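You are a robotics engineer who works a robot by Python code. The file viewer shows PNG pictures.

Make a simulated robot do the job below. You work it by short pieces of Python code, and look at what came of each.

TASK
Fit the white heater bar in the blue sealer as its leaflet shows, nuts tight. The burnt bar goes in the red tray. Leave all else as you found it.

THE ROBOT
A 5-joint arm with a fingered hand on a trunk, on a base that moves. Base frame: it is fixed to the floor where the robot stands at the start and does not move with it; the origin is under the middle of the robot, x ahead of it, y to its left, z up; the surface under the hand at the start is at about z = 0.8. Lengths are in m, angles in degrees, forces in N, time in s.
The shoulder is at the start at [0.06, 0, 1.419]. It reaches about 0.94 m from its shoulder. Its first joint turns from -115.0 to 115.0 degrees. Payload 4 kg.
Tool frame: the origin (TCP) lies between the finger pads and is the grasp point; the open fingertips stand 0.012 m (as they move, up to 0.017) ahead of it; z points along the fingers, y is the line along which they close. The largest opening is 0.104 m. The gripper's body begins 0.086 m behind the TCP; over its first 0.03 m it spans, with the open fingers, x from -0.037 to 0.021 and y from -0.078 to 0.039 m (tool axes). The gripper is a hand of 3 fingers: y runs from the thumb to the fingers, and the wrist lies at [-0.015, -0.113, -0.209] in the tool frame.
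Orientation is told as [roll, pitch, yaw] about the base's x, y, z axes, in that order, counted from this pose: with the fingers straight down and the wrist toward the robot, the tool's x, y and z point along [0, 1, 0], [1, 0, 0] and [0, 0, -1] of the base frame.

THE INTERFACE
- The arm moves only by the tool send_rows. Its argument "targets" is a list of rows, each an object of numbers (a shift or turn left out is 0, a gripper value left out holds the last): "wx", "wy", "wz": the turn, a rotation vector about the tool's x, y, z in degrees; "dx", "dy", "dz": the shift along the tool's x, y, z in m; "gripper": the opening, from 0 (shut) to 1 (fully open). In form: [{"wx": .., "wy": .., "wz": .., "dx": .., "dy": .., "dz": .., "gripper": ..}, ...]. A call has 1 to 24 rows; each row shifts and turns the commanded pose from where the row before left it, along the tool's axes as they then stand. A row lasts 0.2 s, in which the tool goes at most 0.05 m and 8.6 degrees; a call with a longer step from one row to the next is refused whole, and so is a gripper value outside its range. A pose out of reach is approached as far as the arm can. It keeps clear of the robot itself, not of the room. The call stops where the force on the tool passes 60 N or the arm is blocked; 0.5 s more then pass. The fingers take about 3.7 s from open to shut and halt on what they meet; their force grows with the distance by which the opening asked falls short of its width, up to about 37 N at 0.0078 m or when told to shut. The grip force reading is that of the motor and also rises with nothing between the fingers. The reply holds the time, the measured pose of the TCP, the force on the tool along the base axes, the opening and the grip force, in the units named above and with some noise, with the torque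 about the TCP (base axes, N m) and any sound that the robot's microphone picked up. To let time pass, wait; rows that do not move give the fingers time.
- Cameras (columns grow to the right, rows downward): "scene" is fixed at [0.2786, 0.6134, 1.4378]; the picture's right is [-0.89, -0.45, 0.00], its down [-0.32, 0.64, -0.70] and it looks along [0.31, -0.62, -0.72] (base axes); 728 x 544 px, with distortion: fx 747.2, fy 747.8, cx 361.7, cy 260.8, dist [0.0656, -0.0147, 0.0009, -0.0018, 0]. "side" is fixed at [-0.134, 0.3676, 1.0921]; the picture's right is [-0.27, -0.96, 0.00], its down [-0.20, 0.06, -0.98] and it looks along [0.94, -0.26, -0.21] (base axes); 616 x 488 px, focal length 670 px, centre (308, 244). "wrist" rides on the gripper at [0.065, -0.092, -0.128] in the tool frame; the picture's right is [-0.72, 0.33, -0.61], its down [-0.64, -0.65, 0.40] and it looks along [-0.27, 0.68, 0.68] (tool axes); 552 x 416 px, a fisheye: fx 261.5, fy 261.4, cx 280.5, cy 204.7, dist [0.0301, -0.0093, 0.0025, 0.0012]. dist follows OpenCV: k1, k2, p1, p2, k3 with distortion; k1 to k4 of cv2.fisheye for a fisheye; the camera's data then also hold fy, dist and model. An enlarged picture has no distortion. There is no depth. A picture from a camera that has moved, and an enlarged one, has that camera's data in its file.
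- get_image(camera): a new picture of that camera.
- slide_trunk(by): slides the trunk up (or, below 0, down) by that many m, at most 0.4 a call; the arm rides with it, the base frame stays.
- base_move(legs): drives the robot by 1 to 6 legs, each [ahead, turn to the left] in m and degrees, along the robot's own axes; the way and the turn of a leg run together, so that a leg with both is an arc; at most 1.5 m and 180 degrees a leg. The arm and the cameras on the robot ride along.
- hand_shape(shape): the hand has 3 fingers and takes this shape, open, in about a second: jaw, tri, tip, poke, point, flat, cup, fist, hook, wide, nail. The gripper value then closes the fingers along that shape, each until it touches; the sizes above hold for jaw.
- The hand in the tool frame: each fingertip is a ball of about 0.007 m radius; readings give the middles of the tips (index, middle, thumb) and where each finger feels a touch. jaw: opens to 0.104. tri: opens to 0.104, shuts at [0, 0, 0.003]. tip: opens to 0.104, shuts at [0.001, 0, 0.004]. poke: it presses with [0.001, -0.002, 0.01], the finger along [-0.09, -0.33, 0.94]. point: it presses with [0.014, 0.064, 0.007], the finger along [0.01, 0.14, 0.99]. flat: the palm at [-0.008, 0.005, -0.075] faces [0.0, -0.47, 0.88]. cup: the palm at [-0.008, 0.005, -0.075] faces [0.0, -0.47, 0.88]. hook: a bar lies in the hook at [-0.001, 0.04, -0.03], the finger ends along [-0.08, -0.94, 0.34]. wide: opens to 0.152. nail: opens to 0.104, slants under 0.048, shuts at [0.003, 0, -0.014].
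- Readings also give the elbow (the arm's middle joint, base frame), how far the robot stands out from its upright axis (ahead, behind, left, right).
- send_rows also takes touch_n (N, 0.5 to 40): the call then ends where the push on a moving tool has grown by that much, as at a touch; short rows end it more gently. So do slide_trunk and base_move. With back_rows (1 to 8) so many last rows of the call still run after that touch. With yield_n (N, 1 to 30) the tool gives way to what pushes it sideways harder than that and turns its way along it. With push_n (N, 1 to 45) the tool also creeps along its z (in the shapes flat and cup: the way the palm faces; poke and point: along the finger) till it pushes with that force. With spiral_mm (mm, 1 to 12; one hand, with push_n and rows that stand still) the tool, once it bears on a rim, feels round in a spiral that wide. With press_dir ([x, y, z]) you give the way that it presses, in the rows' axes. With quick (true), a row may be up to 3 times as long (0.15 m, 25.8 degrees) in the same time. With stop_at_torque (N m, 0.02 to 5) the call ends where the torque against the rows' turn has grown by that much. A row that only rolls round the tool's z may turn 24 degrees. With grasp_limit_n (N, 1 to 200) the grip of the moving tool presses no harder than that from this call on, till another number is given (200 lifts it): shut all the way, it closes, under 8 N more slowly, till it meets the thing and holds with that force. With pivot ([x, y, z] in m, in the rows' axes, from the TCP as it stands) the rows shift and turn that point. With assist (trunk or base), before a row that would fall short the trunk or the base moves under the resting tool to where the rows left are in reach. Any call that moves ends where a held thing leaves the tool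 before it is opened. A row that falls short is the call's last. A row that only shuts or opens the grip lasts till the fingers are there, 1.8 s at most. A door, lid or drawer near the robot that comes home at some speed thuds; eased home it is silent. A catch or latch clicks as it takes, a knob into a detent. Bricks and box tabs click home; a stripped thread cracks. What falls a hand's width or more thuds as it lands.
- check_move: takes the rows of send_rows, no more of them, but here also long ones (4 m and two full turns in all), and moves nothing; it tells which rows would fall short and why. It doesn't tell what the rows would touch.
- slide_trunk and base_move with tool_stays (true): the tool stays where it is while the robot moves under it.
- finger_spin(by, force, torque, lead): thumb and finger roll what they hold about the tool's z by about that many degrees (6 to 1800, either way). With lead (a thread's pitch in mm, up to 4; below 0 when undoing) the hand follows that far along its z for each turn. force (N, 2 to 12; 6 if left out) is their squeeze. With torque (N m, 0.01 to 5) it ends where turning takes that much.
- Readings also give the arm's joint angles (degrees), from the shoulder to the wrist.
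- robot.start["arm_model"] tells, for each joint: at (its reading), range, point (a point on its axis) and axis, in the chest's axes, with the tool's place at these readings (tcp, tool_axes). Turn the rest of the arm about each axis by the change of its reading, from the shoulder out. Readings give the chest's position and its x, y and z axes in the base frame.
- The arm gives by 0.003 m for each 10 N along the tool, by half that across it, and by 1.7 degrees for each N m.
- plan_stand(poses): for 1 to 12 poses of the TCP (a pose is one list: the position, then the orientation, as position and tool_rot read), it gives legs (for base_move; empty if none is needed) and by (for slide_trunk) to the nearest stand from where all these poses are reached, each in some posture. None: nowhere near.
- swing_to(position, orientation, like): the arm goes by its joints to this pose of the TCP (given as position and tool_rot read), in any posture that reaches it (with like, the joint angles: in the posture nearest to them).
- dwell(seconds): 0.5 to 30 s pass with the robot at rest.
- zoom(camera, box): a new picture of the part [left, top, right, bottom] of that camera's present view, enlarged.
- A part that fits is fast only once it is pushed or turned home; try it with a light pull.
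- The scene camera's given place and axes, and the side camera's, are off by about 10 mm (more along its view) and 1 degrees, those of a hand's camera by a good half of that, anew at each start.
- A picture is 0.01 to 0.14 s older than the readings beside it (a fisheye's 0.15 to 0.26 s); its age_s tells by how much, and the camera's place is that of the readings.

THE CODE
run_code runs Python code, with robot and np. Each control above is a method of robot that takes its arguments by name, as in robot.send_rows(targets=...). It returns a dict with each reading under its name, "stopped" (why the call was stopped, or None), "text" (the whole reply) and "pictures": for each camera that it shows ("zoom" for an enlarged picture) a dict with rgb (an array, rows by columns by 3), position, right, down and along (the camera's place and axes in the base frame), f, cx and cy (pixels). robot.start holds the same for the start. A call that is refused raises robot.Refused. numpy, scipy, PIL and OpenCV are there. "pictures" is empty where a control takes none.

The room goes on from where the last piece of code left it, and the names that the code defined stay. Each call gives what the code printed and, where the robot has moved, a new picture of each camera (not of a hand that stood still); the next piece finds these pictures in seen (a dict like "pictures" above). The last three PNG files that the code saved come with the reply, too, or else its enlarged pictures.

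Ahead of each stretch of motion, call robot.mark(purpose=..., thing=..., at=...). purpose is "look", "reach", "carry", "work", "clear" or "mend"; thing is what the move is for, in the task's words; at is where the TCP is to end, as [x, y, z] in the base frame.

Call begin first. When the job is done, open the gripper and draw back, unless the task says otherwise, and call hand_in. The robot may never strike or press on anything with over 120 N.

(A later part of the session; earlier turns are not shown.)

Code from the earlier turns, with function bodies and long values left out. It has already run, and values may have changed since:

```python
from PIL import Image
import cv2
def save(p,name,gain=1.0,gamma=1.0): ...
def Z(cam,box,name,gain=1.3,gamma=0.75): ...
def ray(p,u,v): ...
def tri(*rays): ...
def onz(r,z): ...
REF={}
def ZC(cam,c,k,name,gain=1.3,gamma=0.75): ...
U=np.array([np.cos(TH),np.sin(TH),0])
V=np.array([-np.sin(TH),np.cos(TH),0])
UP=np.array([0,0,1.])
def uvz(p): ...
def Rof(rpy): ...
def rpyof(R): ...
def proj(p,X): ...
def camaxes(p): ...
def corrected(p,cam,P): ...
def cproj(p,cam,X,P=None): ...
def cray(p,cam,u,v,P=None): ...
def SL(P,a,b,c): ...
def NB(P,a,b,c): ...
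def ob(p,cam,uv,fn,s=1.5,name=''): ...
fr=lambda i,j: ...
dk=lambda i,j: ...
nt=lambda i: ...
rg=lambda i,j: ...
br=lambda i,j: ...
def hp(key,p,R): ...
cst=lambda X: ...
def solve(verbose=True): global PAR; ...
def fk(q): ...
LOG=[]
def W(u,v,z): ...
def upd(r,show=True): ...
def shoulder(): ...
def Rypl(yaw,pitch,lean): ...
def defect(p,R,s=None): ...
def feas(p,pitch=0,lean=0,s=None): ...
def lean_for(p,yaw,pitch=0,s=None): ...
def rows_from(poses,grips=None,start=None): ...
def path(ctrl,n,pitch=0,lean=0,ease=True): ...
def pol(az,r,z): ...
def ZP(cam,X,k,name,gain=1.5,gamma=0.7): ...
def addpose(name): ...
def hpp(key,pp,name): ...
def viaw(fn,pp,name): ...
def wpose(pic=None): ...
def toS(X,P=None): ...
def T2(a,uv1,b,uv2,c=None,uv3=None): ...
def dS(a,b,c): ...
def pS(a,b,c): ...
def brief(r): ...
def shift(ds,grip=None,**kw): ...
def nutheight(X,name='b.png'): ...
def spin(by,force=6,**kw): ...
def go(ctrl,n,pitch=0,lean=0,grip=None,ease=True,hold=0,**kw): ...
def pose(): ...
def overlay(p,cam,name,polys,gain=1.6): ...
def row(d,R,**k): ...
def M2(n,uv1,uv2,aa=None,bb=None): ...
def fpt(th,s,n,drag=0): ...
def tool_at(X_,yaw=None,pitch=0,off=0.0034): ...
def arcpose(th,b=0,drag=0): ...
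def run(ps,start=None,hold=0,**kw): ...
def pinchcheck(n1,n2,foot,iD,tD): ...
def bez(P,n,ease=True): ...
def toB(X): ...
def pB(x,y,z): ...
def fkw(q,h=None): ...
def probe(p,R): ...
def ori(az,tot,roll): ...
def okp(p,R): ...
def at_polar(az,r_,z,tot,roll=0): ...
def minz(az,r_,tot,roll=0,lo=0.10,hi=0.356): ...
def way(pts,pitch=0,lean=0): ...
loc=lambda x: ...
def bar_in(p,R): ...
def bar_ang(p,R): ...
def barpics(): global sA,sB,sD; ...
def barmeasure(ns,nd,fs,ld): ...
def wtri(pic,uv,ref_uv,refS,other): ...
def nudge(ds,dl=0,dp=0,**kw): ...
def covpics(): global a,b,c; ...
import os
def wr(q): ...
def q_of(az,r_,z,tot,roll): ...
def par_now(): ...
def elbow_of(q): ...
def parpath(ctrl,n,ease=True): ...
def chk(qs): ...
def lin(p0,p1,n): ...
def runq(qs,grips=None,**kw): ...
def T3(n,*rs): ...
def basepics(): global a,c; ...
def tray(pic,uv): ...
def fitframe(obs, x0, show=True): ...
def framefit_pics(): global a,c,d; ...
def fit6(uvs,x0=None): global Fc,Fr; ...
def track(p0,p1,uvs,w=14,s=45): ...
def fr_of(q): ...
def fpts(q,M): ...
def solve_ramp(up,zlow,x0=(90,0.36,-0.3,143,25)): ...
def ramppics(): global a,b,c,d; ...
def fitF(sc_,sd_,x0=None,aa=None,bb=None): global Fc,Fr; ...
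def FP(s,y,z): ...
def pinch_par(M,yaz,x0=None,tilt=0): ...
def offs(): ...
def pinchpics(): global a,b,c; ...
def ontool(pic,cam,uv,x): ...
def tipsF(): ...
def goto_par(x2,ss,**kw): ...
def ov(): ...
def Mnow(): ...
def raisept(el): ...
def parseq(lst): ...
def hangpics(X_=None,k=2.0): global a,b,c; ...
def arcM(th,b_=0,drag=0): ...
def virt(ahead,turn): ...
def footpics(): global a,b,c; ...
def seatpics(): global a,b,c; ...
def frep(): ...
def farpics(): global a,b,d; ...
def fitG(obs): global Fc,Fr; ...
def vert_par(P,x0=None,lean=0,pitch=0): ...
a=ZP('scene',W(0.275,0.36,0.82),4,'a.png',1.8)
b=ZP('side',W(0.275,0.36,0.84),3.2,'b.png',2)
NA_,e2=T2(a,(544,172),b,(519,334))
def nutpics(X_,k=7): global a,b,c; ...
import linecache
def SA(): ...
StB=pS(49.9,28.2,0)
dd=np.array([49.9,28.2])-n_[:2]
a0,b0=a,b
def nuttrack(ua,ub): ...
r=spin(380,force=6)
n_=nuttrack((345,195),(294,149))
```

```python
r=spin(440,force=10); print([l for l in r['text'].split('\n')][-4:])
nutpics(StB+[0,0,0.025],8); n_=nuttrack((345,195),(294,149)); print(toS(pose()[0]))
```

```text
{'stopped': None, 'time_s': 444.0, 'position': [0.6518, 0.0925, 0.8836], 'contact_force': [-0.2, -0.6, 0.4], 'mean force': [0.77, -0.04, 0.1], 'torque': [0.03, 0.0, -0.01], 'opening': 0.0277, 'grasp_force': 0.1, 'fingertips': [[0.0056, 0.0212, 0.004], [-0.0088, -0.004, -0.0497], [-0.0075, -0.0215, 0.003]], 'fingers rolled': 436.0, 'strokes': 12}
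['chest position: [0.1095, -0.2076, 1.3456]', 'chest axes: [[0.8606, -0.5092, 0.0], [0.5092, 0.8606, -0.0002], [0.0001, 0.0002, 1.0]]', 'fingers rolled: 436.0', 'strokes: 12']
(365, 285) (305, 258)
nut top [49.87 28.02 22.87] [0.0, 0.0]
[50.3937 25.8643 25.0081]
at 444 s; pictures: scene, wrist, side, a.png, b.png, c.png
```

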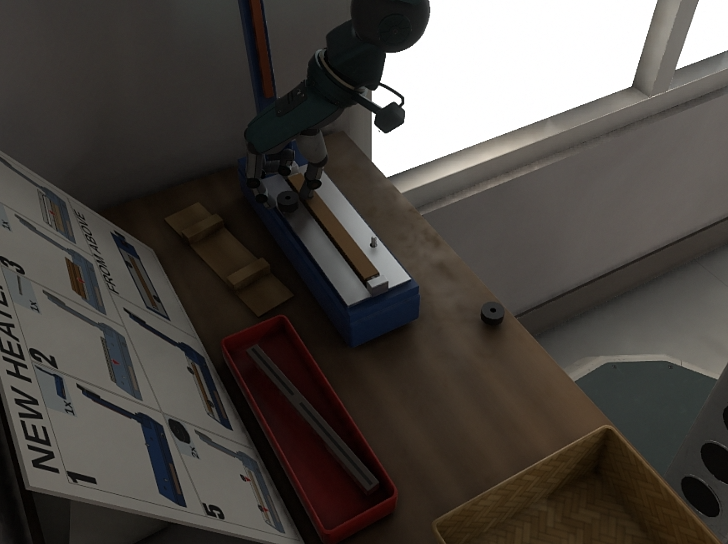

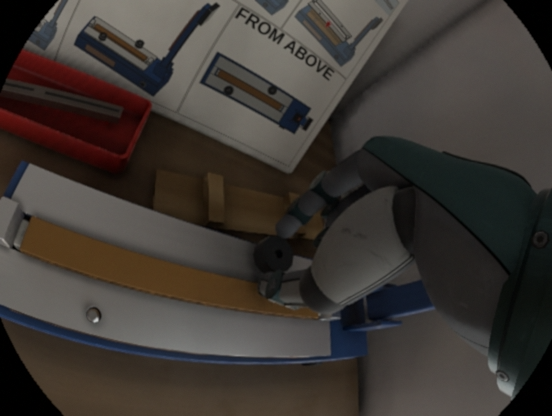

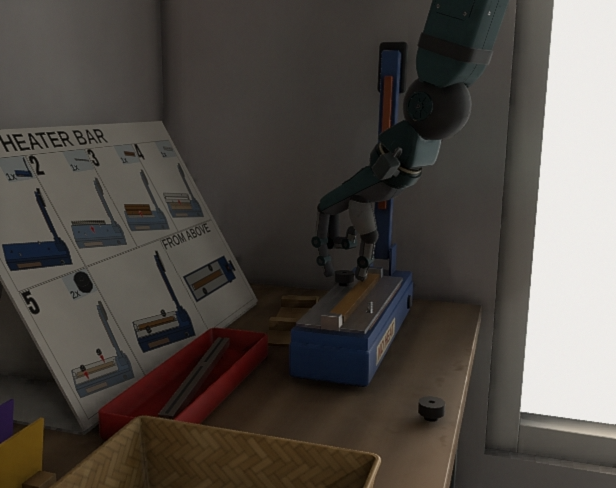

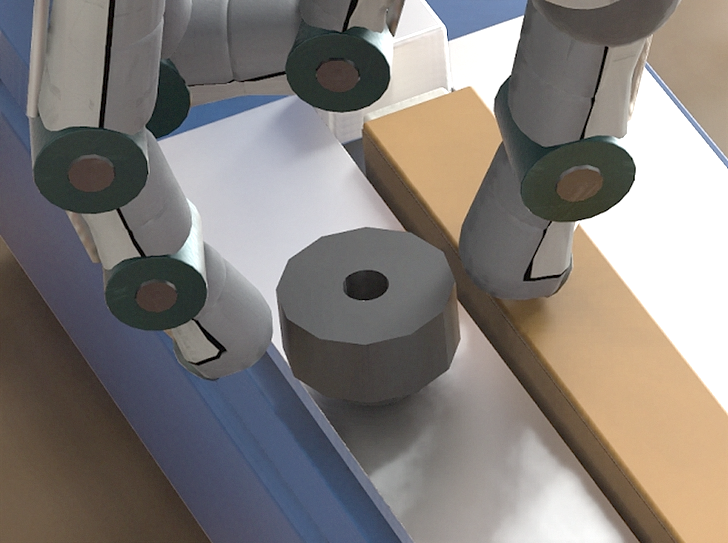

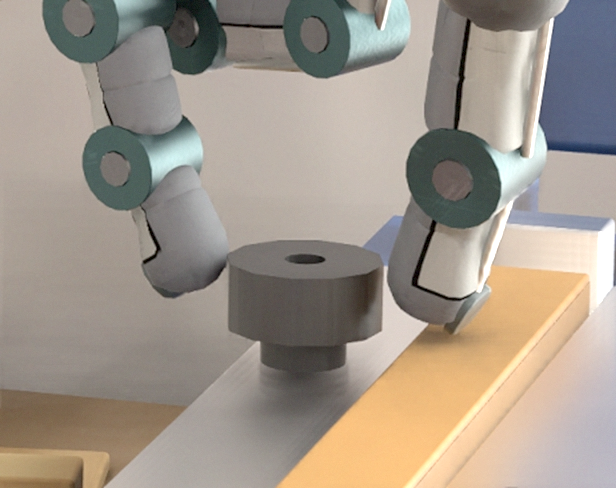

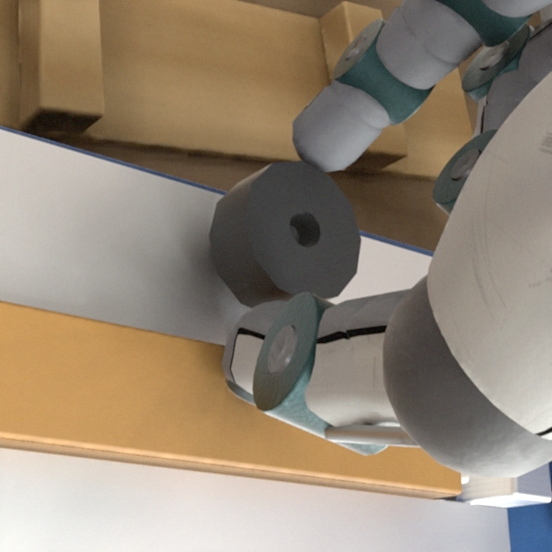

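```python
def phase(pic,cam,ctr):
    g=cv2.GaussianBlur(cv2.cvtColor(pic['rgb'],cv2.COLOR_RGB2GRAY).astype(np.float32),(0,0),0.8); g=np.log(g+3)
    from scipy.ndimage import map_coordinates
    best=[]
    for ph in np.arange(0,30,1.0):
        sc=0
        for R_ in (12.3,12.5,12.7,12.9,13.1):
            an=np.radians(ph+30*np.arange(13)); vx=np.c_[np.cos(an),np.sin(an)]
            t=np.linspace(0,1,9)[:-1]; P=np.concatenate([vx[i]*(1-t[:,None])+vx[i+1]*t[:,None] for i in range(12)])
            def samp(r_):
                uv=cproj(pic,cam,np.array([ctr+dS(x*r_,y*r_,0) for x,y in P])); return map_coordinates(g,[uv[:,1],uv[:,0]],order=1)
            sc=max(sc,np.minimum(np.abs(samp(R_+0.15)-samp(R_-0.15)),0.35).sum())
        best.append(sc)
    return int(np.argmax(best)),round(max(best)/np.mean(best),2)
ctr=pS(*n_); ph0=phase(a,'scene',ctr); aP=a
r=spin(25,force=12); print([l for l in r['text'].split('\n')][-3:])
nutpics(StB+[0,0,0.025],8); n_=nuttrack((345,195),(294,149)); print(ph0,phase(a,'scene',pS(*n_)))
im=np.hstack([aP['rgb'][200:420,250:480],a['rgb'][200:420,250:480]]); Image.fromarray((np.clip(im/255*2.5,0,1)**0.7*255).astype(np.uint8)).resize((920,440),Image.LANCZOS).save('d.png')
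```

```text
{'stopped': None, 'time_s': 452.9, 'position': [0.6517, 0.0925, 0.8836], 'contact_force': [0.0, -0.6, 0.3], 'mean force': [-0.11, -0.59, -0.06], 'torque': [-0.04, 0.03, 0.04], 'opening': 0.0306, 'grasp_force': 0.0, 'fingertips': [[0.0053, 0.0218, 0.0042], [-0.009, -0.0031, -0.0507], [-0.0058, -0.0204, 0.0032]], 'fingers rolled': 24.0, 'strokes': 3}
['chest axes: [[0.8607, -0.5092, 0.0], [0.5092, 0.8607, -0.0002], [0.0001, 0.0002, 1.0]]', 'fingers rolled: 24.0', 'strokes: 3']
(365, 285) (305, 258)
nut top [49.87 28.02 22.87] [0.0, 0.0]
(4, np.float32(1.23)) (21, np.float32(1.29))
at 453 s; pictures: scene, wrist, side, b.png, c.png, d.png
```

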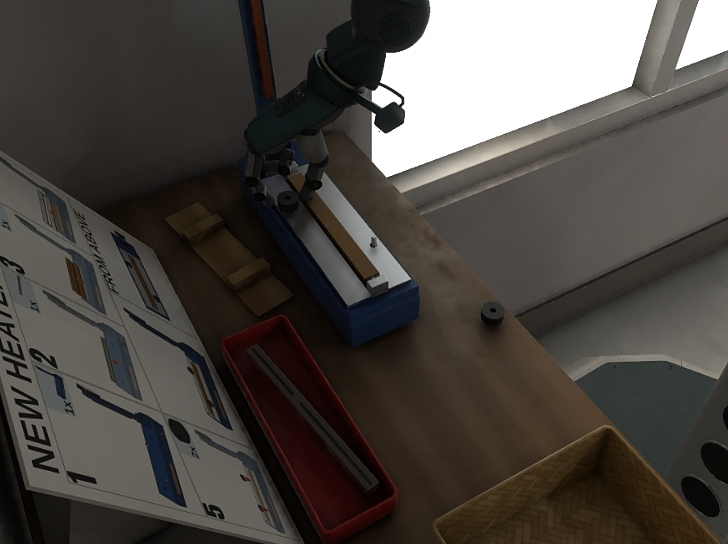

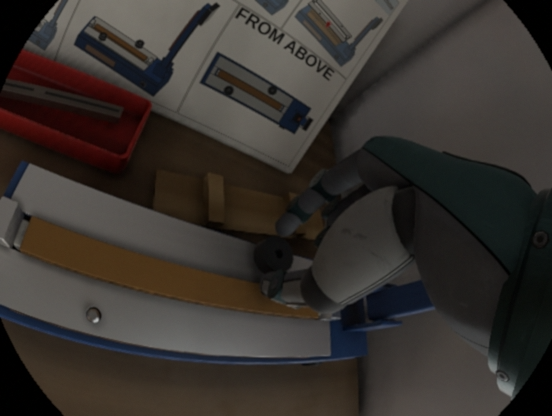

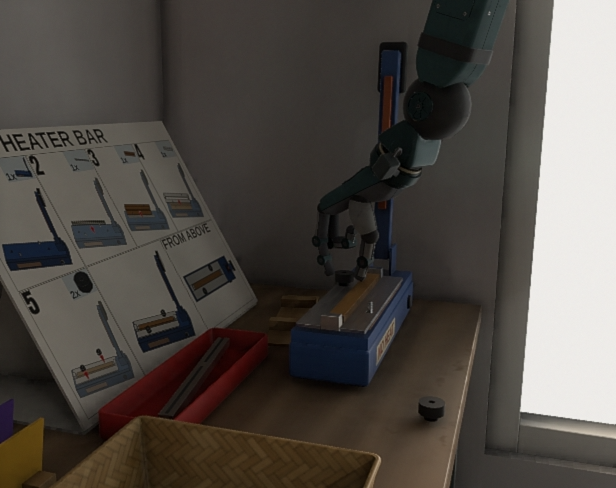

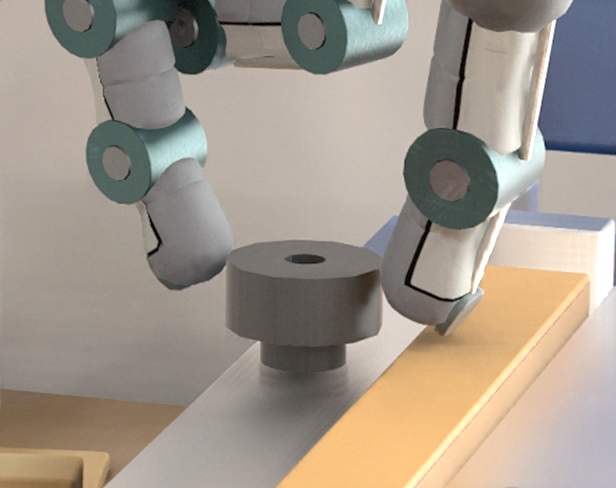

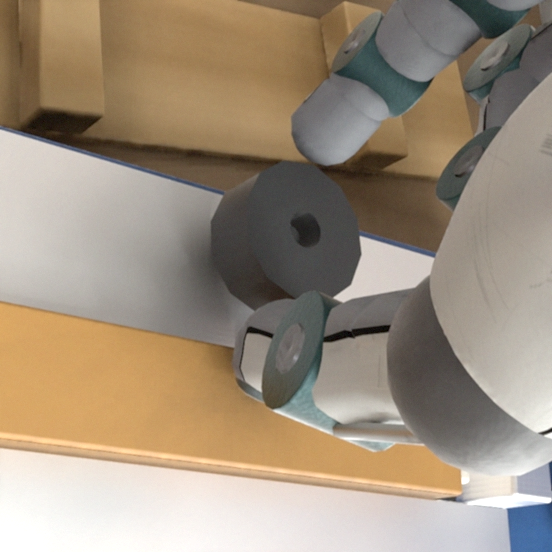

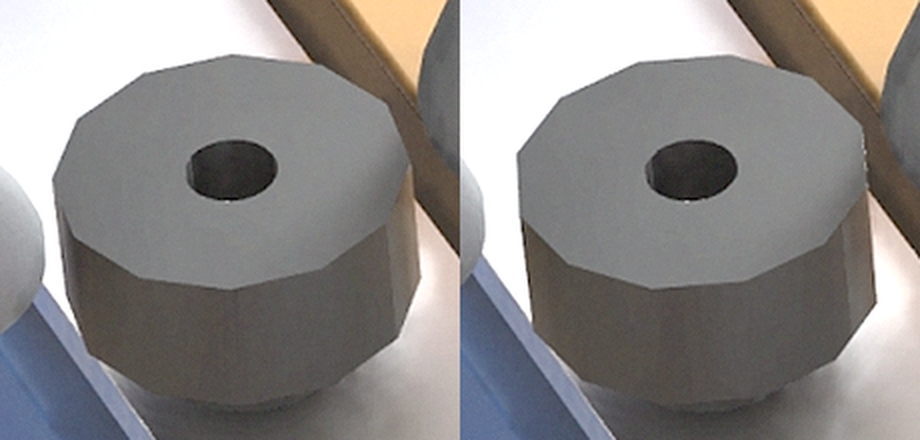

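```python
def tighten(St,ua,ub,by=28,**kw):
    global a,n_
    ph0=phase(a,'scene',pS(*n_))
    r=spin(by,force=12,**kw); print(r['text'].split('\n')[-2:])
    nutpics(St+[0,0,0.025],8); n_=nuttrack(ua,ub); ph1=phase(a,'scene',pS(*n_)); dphi=(ph0[0]-ph1[0]+2)%30-2; print(ph0,ph1,'turned',dphi); return dphi
tighten(StB,(345,195),(294,149))
try:
    print('original phase B',phase(REF['sF'],'scene',pS(49.9,28.05,22.85)),'A',phase(REF['sN'],'scene',pS(-49.8,-28,22.8)))
except Exception as e: print(e)
```

```text
{'stopped': None, 'time_s': 462.0, 'position': [0.6517, 0.0925, 0.8835], 'contact_force': [0.0, 0.2, 0.2], 'mean force': [0.28, -0.32, 0.27], 'torque': [0.01, 0.01, 0.04], 'opening': 0.0283, 'grasp_force': 0.0, 'fingertips': [[0.0072, 0.0206, 0.0044], [-0.0087, -0.0032, -0.051], [-0.0074, -0.0195, 0.0028]], 'fingers rolled': 26.0, 'strokes': 3}
['fingers rolled: 26.0', 'strokes: 3']
(365, 285) (305, 258)
nut top [49.87 28.02 22.87] [0.0, 0.0]
(21, np.float32(1.29)) (14, np.float32(1.27)) turned 7
original phase B (29, np.float32(1.21)) A (0, np.float32(1.15))
at 462 s; pictures: scene, wrist, side, a.png, b.png, c.png
```

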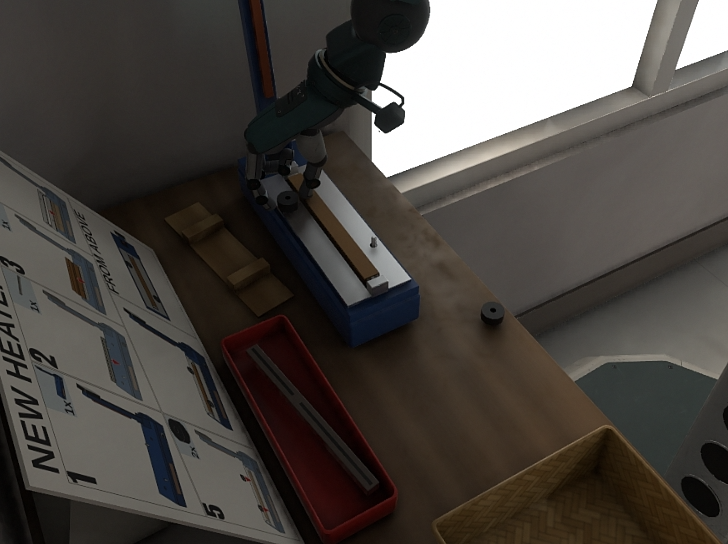

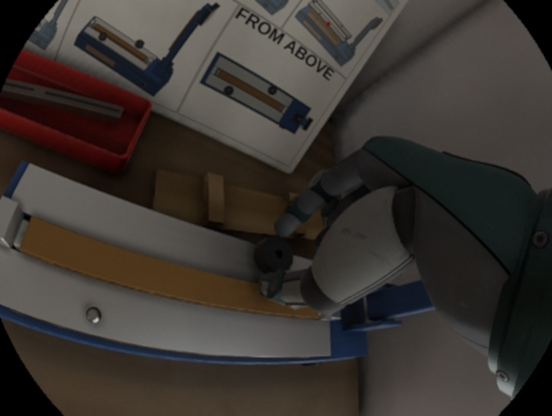

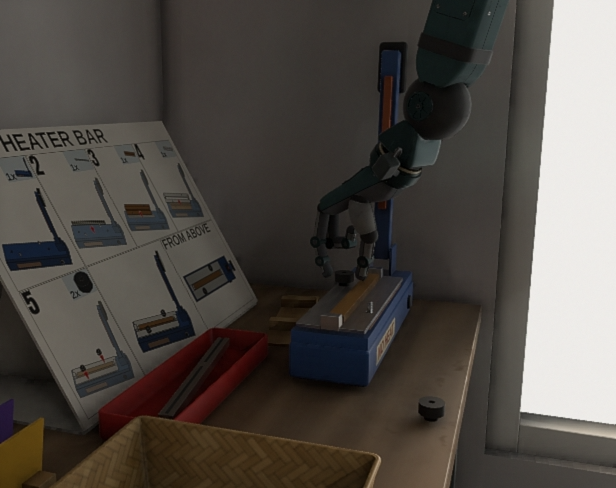

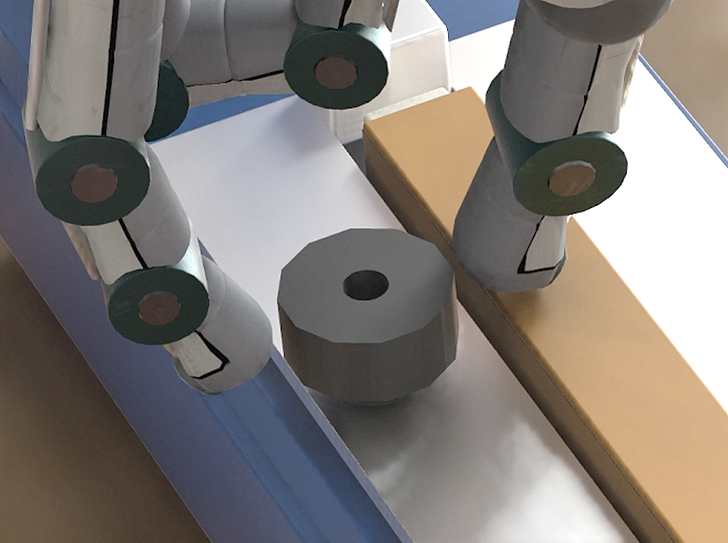

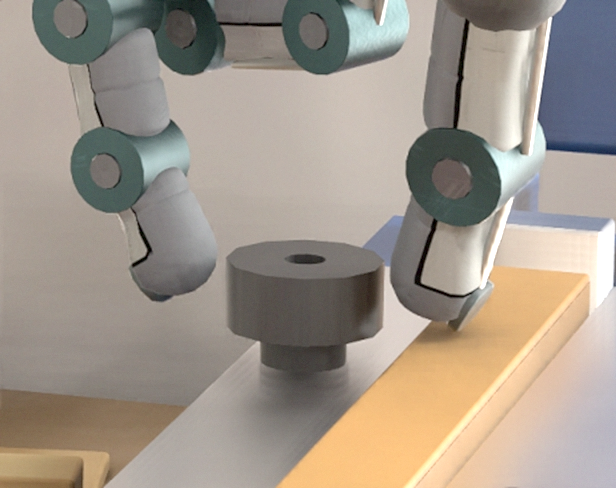

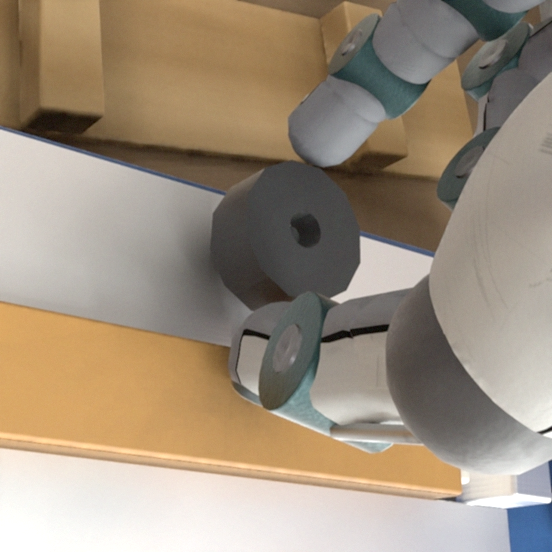

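```python
def subpix(g0,g1,u,v,w,h,s=5):
    t=g0[v-h:v+h+1,u-w:u+w+1]; m=cv2.matchTemplate(g1[v-h-s:v+h+s+1,u-w-s:u+w+s+1],t,cv2.TM_CCOEFF_NORMED); _,mx,_,(x,y)=cv2.minMaxLoc(m)
    if not(0<x<2*s and 0<y<2*s): return None
    fx=(m[y,x-1]-m[y,x+1])/(2*(m[y,x-1]-2*m[y,x]+m[y,x+1])); fy=(m[y-1,x]-m[y+1,x])/(2*(m[y-1,x]-2*m[y,x]+m[y+1,x]))
    return round(float(x+fx-s),2),round(float(y+fy-s),2),round(mx,2)
def gray(p): return cv2.GaussianBlur(cv2.cvtColor(p['rgb'],cv2.COLOR_RGB2GRAY).astype(np.float32),(0,0),0.9)
def cmpref():
    ps=[ZC('side',(370,285),6,'d.png',2) for _ in range(4)]; g1=np.mean([gray(p) for p in ps],0); g0=gray(REF['dF'])
    for n,args in (('nutB top',(154,163,30,14)),('nutB hub',(154,245,24,16)),('nutA top',(310,312,36,18)),('nutA hub',(310,405,28,16)),('bracket',(428,180,14,14)),('knob',(540,310,14,14)),('corner',(555,168,12,12))):
        print(n,subpix(g0,g1,*args))
    im=np.hstack([REF['dF']['rgb'],ps[-1]['rgb']]); Image.fromarray((np.clip(im/255*2.2,0,1)**0.7*255).astype(np.uint8)).save('d.png')
cmpref()
```

```text
nutB top (0.12, 0.17, 0.98)
nutB hub (0.59, 0.19, 0.93)
nutA top None
nutA hub None
bracket (0.3, -0.06, 0.99)
knob (-0.01, -0.02, 1.0)
corner (-1.12, -0.48, 0.71)
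at 462 s; pictures: d.png
```

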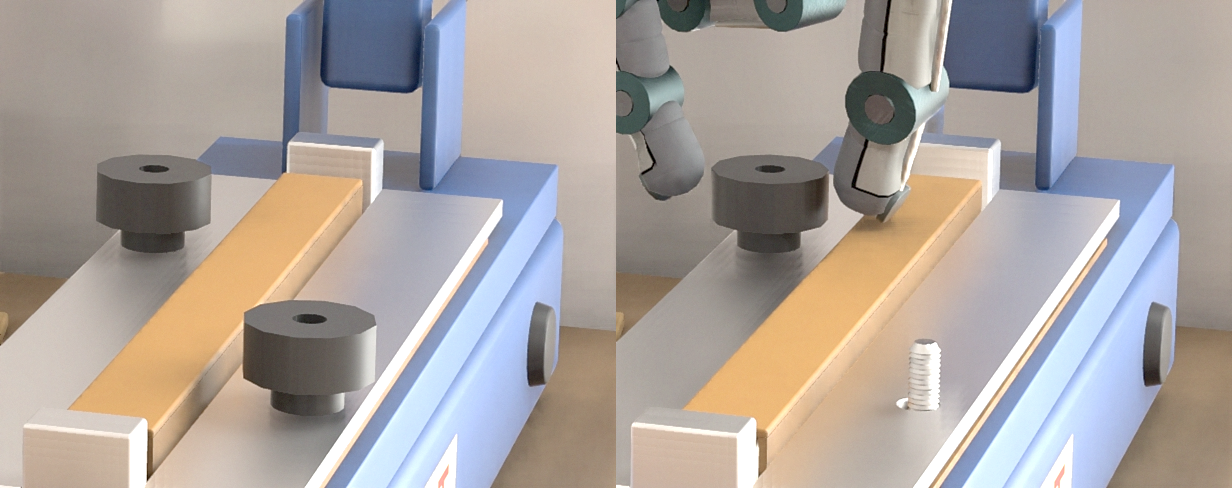

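```python
tighten(StB,(345,195),(294,149),by=36); cmpref()
```

```text
{'stopped': None, 'time_s': 471.2, 'position': [0.6518, 0.0924, 0.8835], 'contact_force': [-0.3, -1.0, -0.4], 'mean force': [-0.21, -0.48, 0.31], 'torque': [0.0, 0.0, 0.02], 'opening': 0.0281, 'grasp_force': 0.2, 'fingertips': [[0.0072, 0.0213, 0.0044], [-0.0087, -0.0032, -0.051], [-0.0074, -0.0195, 0.0028]], 'fingers rolled': 34.0, 'strokes': 3}
['fingers rolled: 34.0', 'strokes: 3']
(365, 285) (305, 258)
nut top [49.87 28.02 22.87] [0.0, 0.0]
(14, np.float32(1.27)) (0, np.float32(1.25)) turned 14
nutB top (-0.05, 0.21, 0.98)
nutB hub (0.58, 0.27, 0.92)
nutA top None
nutA hub None
bracket (0.3, -0.0, 0.99)
knob (-0.02, -0.03, 1.0)
corner (-0.59, -0.52, 0.71)
at 471 s; pictures: scene, wrist, side, b.png, c.png, d.png
```

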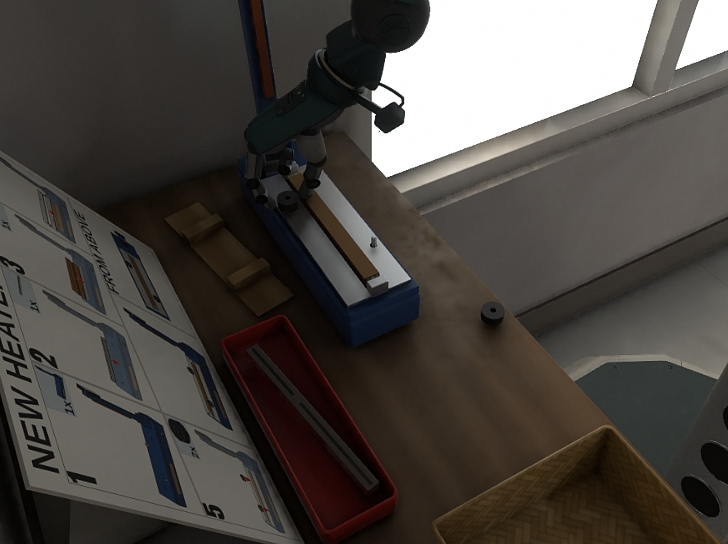

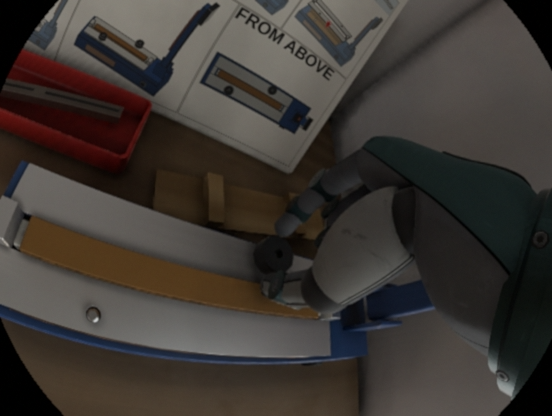

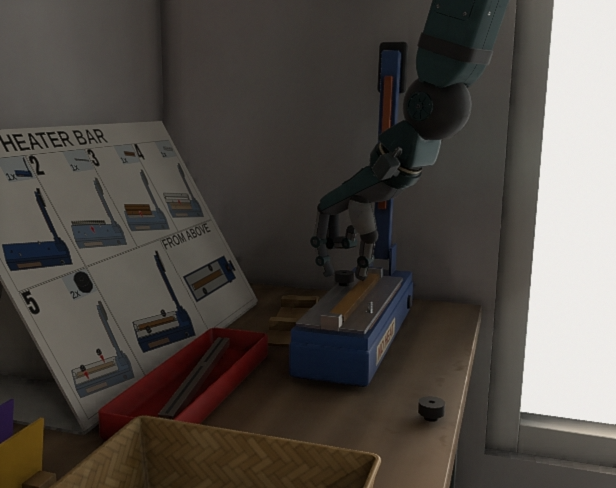

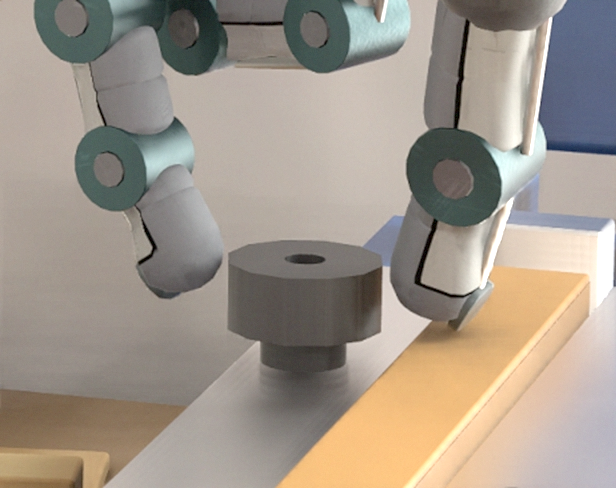

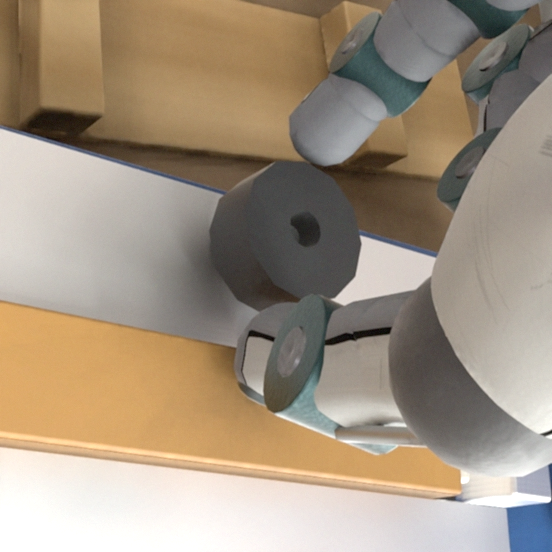

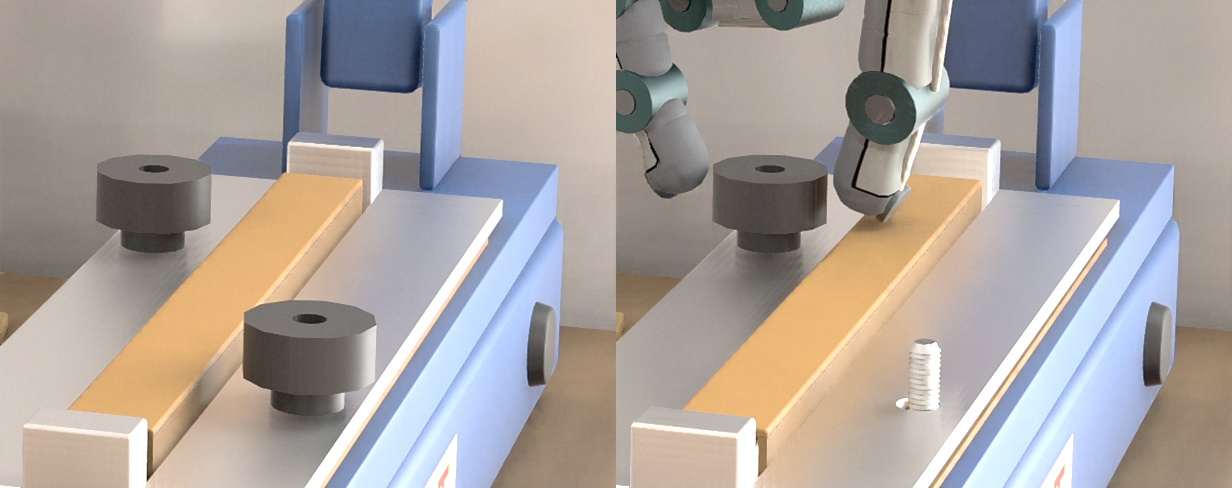

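```python
for l in LOG:
    if 'fingers rolled' in l['text'] or 'stroke' in l['text']:
        print(l['time_s'],[x for x in l['text'].split('\n') if not x.startswith(('time','position','tool_rot','contact','opening','grasp','shape','fingertips','joint','elbow','trunk','robot x','stands','chest'))])
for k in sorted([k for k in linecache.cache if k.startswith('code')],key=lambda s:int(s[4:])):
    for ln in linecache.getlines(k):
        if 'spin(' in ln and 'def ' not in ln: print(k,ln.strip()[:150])
```

```text
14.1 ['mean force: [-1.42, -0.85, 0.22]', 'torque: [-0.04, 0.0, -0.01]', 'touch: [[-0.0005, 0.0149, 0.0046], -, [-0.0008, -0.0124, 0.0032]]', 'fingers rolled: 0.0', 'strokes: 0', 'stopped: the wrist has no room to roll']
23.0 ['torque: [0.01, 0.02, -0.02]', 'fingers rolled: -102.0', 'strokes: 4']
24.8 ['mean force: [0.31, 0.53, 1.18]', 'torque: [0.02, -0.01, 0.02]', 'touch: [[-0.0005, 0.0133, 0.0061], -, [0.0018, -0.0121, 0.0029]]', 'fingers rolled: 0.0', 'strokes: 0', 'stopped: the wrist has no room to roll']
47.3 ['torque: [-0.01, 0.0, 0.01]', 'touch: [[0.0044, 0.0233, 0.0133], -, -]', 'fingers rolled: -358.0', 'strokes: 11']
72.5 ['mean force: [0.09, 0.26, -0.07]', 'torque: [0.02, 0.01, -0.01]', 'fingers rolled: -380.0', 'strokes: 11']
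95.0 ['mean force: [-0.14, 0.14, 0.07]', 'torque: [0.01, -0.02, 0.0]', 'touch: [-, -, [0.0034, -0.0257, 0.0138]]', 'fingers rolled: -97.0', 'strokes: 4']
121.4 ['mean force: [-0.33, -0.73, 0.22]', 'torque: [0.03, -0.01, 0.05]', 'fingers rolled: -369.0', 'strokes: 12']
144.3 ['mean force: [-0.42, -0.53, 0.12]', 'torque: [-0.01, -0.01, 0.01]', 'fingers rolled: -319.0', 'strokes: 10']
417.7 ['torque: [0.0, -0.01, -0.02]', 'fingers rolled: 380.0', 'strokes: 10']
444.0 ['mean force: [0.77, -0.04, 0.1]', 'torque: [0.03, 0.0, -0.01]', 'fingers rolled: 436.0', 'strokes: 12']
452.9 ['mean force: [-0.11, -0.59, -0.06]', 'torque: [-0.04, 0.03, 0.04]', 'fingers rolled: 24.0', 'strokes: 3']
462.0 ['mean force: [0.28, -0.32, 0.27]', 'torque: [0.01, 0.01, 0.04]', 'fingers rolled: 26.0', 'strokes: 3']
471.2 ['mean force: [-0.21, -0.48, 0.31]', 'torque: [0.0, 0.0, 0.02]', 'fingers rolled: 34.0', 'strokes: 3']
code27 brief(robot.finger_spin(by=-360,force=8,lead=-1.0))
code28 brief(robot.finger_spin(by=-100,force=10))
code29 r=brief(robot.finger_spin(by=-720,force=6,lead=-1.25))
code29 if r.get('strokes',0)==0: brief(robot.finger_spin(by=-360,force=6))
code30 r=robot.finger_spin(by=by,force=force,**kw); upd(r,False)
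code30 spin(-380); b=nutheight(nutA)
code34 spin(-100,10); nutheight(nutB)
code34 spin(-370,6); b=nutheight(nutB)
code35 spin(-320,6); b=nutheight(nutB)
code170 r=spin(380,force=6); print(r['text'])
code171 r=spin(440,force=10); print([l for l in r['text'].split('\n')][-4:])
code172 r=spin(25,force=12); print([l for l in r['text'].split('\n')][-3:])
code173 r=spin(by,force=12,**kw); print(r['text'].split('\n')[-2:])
at 471 s; pictures: none, as the robot has not moved
```

```python
tighten(StB,(345,195),(294,149),by=90,torque=0.08); cmpref()
```

```text
{'stopped': 'the twist at the wrist rose to the torque asked for', 'time_s': 476.6, 'position': [0.6517, 0.0927, 0.8836], 'contact_force': [-0.2, 0.3, 0.4], 'mean force': [-0.74, -1.17, 0.0], 'torque': [0.0, 0.0, 0.0], 'opening': 0.0298, 'grasp_force': 0.2, 'fingertips': [[0.0001, 0.0233, 0.0029], [-0.0082, -0.0031, -0.05], [-0.0005, -0.022, 0.0038]], 'fingers rolled': 29.0, 'strokes': 1}
['strokes: 1', 'stopped: the twist at the wrist rose to the torque asked for']
(365, 285) (305, 258)
nut top [49.87 28.02 22.87] [0.0, 0.0]
(0, np.float32(1.25)) (20, np.float32(1.27)) turned 10
nutB top (0.63, 0.19, 0.98)
nutB hub (-0.37, 0.08, 0.94)
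nutA top None
nutA hub None
bracket (0.29, 0.01, 0.99)
knob (-0.02, -0.03, 1.0)
corner (-0.56, -0.51, 0.71)
at 477 s; pictures: scene, wrist, side, b.png, c.png, d.png
```

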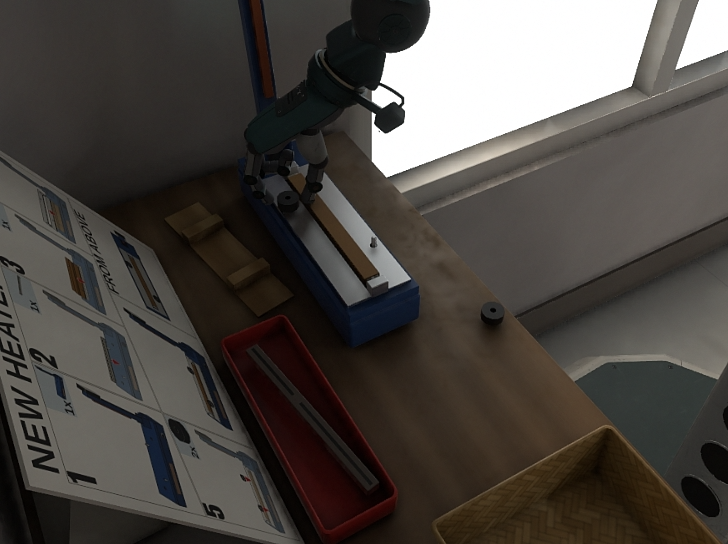

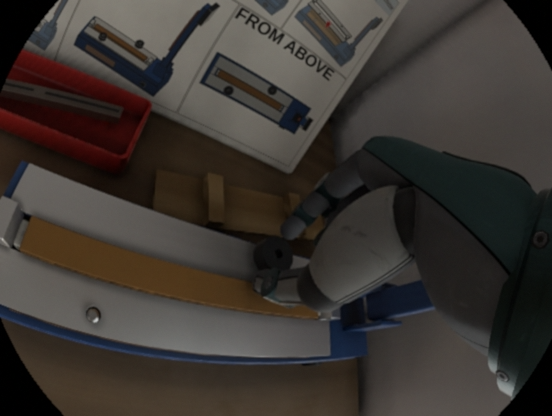

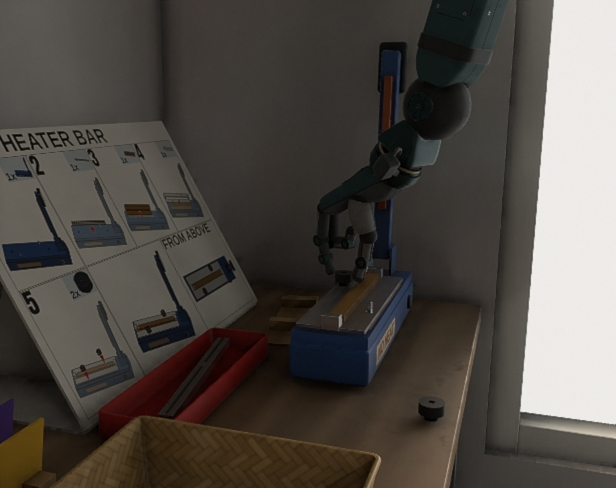

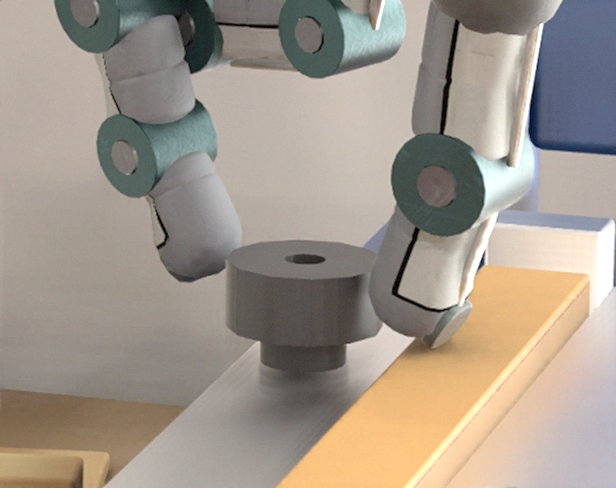

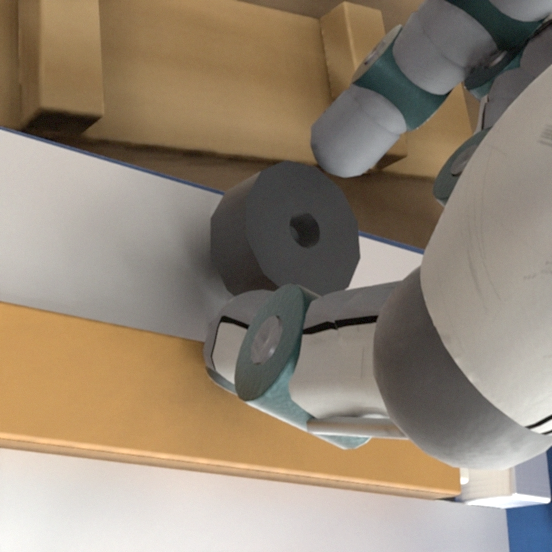

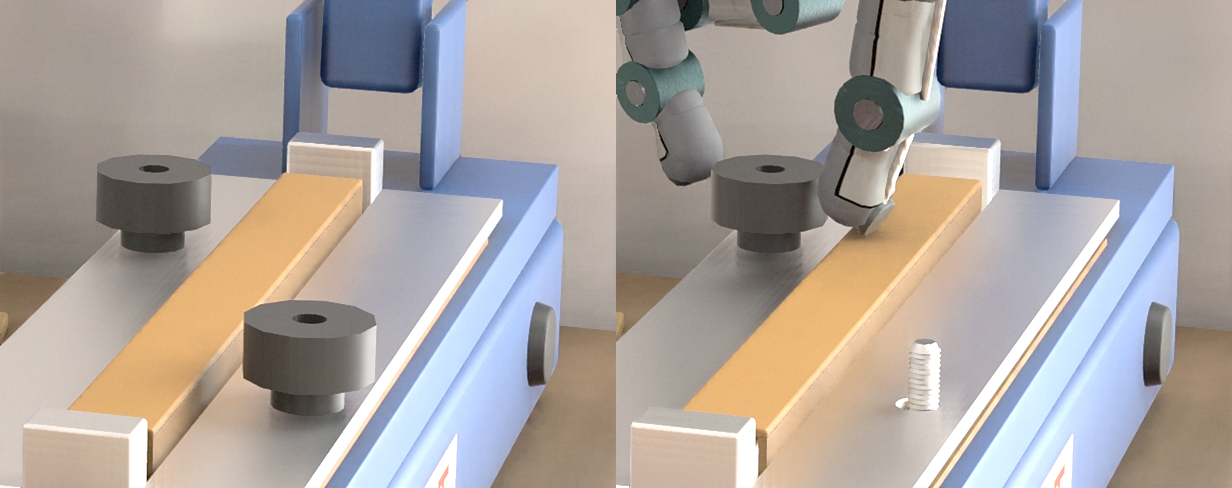

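```python
import json,glob
fs=sorted(glob.glob('pics/*_zoom.json'),key=lambda s:int(os.path.basename(s).split('_')[0]))
print(json.load(open(fs[0])))
out=[]
for f in fs[:140]:
    j=json.load(open(f))
    if abs(j['position'][0]+0.134)<0.01: out.append((os.path.basename(f)[:-10],round(j['f']),np.round(j['along'],4).tolist()))
for o in out: print(o)
```

```text
{'position': [-0.134, 0.3676, 1.0921], 'right': [-0.2687, -0.9632, 0.0], 'down': [-0.1987, 0.0554, -0.9785], 'along': [0.9425, -0.263, -0.2063], 'f': 1022.3, 'cx': 469.7, 'cy': 204.3, 'age_s': 0.029}
('002', 1022, [0.9425, -0.263, -0.2063])
('003', 2181, [0.9425, -0.263, -0.2063])
('004', 2337, [0.9425, -0.263, -0.2063])
('005', 5506, [0.9425, -0.263, -0.2063])
('006', 5899, [0.9425, -0.263, -0.2063])
('007', 6816, [0.9425, -0.263, -0.2063])
('010', 2337, [0.9425, -0.263, -0.2063])
('011', 3635, [0.9425, -0.263, -0.2063])
('012', 4362, [0.9425, -0.263, -0.2063])
('013', 5452, [0.9425, -0.263, -0.2063])
('019', 2337, [0.9425, -0.263, -0.2063])
('022', 2516, [0.9425, -0.263, -0.2063])
('023', 2845, [0.9425, -0.263, -0.2063])
('026', 3990, [0.9425, -0.263, -0.2063])
('034', 1136, [0.9425, -0.263, -0.2063])
('042', 3990, [0.9425, -0.263, -0.2063])
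('079', 3338, [0.9425, -0.263, -0.2063])
('085', 3338, [0.9425, -0.263, -0.2063])
('101', 4009, [0.9425, -0.263, -0.2063])
('119', 4009, [0.9425, -0.263, -0.2063])
('128', 4009, [0.9425, -0.263, -0.2063])
('139', 4009, [0.9425, -0.263, -0.2063])
('144', 4009, [0.9425, -0.263, -0.2063])
('150', 4009, [0.9425, -0.263, -0.2063])
('163', 4009, [0.9425, -0.263, -0.2063])
('181', 4009, [0.9425, -0.263, -0.2063])
('197', 4009, [0.9425, -0.263, -0.2063])
('207', 4009, [0.9425, -0.263, -0.2063])
('210', 4009, [0.9425, -0.263, -0.2063])
('217', 4009, [0.9425, -0.263, -0.2063])
('225', 4009, [0.9425, -0.263, -0.2063])
('243', 4039, [0.9425, -0.263, -0.2063])
('262', 4009, [0.9425, -0.263, -0.2063])
('275', 4009, [0.9425, -0.263, -0.2063])
('286', 3338, [0.9425, -0.263, -0.2063])
('293', 2014, [0.9425, -0.263, -0.2063])
('303', 4009, [0.9425, -0.263, -0.2063])
('324', 4039, [0.9425, -0.263, -0.2063])
('339', 3338, [0.9425, -0.263, -0.2063])
('348', 4009, [0.9425, -0.263, -0.2063])
('359', 3338, [0.9425, -0.263, -0.2063])
('365', 3338, [0.9425, -0.263, -0.2063])
('372', 3338, [0.9425, -0.263, -0.2063])
('380', 4009, [0.9425, -0.263, -0.2063])
('390', 3338, [0.9425, -0.263, -0.2063])
('397', 4009, [0.9425, -0.263, -0.2063])
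('407', 4009, [0.9425, -0.263, -0.2063])
('417', 4009, [0.9425, -0.263, -0.2063])
('427', 4009, [0.9425, -0.263, -0.2063])
('438', 3338, [0.9425, -0.263, -0.2063])
('446', 3338, [0.9425, -0.263, -0.2063])
('455', 3338, [0.9425, -0.263, -0.2063])
('465', 3338, [0.9425, -0.263, -0.2063])
('475', 3338, [0.9425, -0.263, -0.2063])
('493', 4009, [0.9425, -0.263, -0.2063])
('500', 4039, [0.9425, -0.263, -0.2063])
at 477 s; pictures: none, as the robot has not moved
```

```python
ref=REF['dF']; g0=gray(ref); ims=[]
for k in ('101','119','128','139','144','150','163','181','197','207','210','217','225'):
    j=json.load(open(f'pics/{k}_zoom.json')); im=np.array(Image.open(f'pics/{k}_zoom.png').convert('RGB'))
    s=ref['f']/j['f']; Mx=np.array([[s,0,ref['cx']-s*j['cx']],[0,s,ref['cy']-s*j['cy']]])
    w=cv2.warpAffine(im,Mx,(616,488),flags=cv2.INTER_CUBIC); g1=gray({'rgb':w}); ims.append(cv2.resize(w,(308,244)))
    print(k,'A',subpix(g0,g1,310,312,36,18,s=20),'B',subpix(g0,g1,154,163,30,14,s=20),'block',subpix(g0,g1,378,145,12,12))
ims+= [ims[0]*0]*3
Image.fromarray((np.clip(np.vstack([np.hstack(ims[i:i+4]) for i in range(0,16,4)])/255*2.2,0,1)**0.7*255).astype(np.uint8)).save('d.png')
```

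```text
101 A (0.02, 0.09, 0.99) B None block (0.19, 0.02, 0.99)
119 A (0.22, 0.11, 0.98) B (-15.6, -12.2, 0.19) block (0.15, 0.0, 0.99)
128 A (1.0, -1.91, 0.98) B None block (0.11, -0.07, 0.99)
139 A (2.01, -9.34, 0.97) B None block (0.16, -0.13, 0.99)
144 A (2.06, -9.34, 0.97) B None block (0.16, -0.12, 0.99)
150 A (1.89, -15.48, 0.97) B None block (0.15, -0.1, 0.99)
163 A (-1.33, -15.27, 0.06) B (7.4, -17.81, 0.62) block (0.15, -0.08, 0.99)
181 A None B None block None
197 A (11.49, -14.58, 0.3) B (1.07, -0.06, 0.99) block (-0.15, -0.33, 0.98)
207 A (-6.07, -7.13, 0.25) B (1.27, -1.78, 0.98) block (-0.14, -0.47, 0.98)
210 A (-2.65, -10.54, 0.24) B (0.6, -8.62, 0.98) block (-0.14, -0.48, 0.98)
217 A (-6.36, -7.27, 0.23) B (1.31, -13.82, 0.98) block (-0.13, -0.49, 0.98)
225 A (-2.78, -11.59, 0.17) B None block (-0.06, -0.5, 0.98)
at 477 s; pictures: d.png
```

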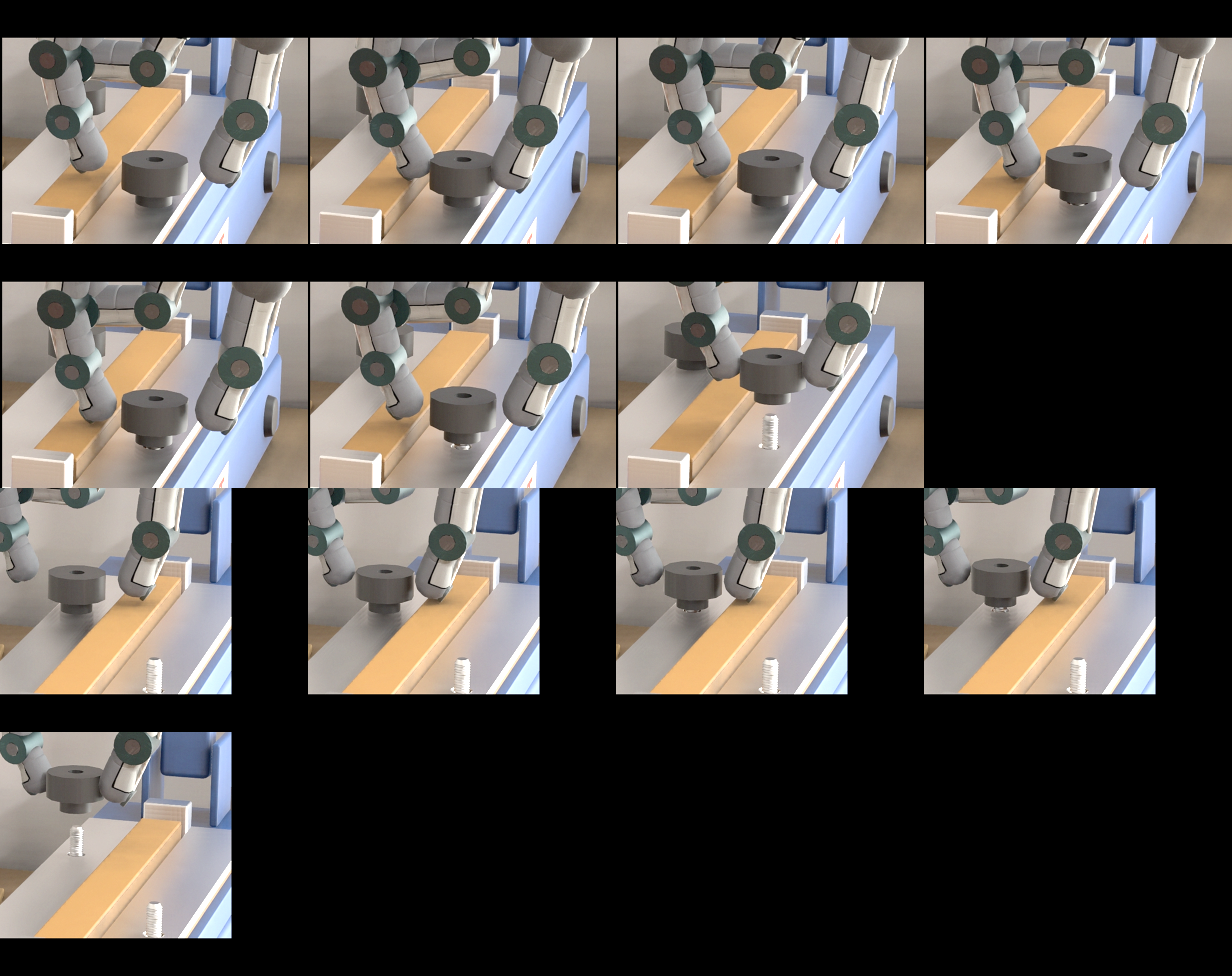

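```python
robot.mark(purpose="reach", thing="nut", at=[float(x) for x in NA_])
p,R=pose()
ctrl=[p+[0,0,0.05],p+dS(-30,-20,60),NA_+[0,0,0.14],NA_+[0,0,0.09],NA_+[0,0,-0.0006]]
pl=[toS(q).round(0) for q,_ in path(ctrl,17)]; print(pl)
r=go(ctrl,17,grip=[None]+[0.36]*16)
nutpics(NA_); print((pose()[0]-NA_)@np.array([U,V,UP]).T*1000)
```

```text
[array([50., 26., 35.]), array([46., 23., 47.]), array([35., 16., 59.]), array([20.,  6., 68.]), array([ 1., -7., 73.]), array([-20., -20.,  76.]), array([-42., -35.,  77.]), array([-65., -50.,  76.]), array([-88., -65.,  73.]), array([-110.,  -80.,   66.]), array([-130.,  -93.,   55.]), array([-146., -103.,   39.]), array([-156., -110.,   19.]), array([-160., -113.,   -1.]), array([-161., -113.,  -18.]), array([-161., -114.,  -32.]), array([-161., -114.,  -42.])]
time_s: 480.5
position: [0.3988, 0.092, 0.8187]
tool_rot: [0.1, 0.3, 52.1]
contact_force: [0.5, 0.6, 0.0]
torque: [-0.01, -0.02, -0.02]
opening: 0.0343
grasp_force: 0.0
shape: tip
fingertips: [[-0.0004, 0.025, 0.0038], [-0.0093, -0.0038, -0.0471], [-0.0002, -0.0277, 0.0034]]
joint angles: [-82.8, 77.7, 0.0, 115.7, 0.0, -50.2, 0.2]
TCP in sealer mm [-161.2604 -113.2474  -40.3198] rpy [ 0.1079  0.1998 52.1125] uvz [0.2812 0.2969 0.8183]
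[0.0217 0.2934 0.6219]
at 480 s; pictures: scene, wrist, side, a.png, b.png, c.png
```

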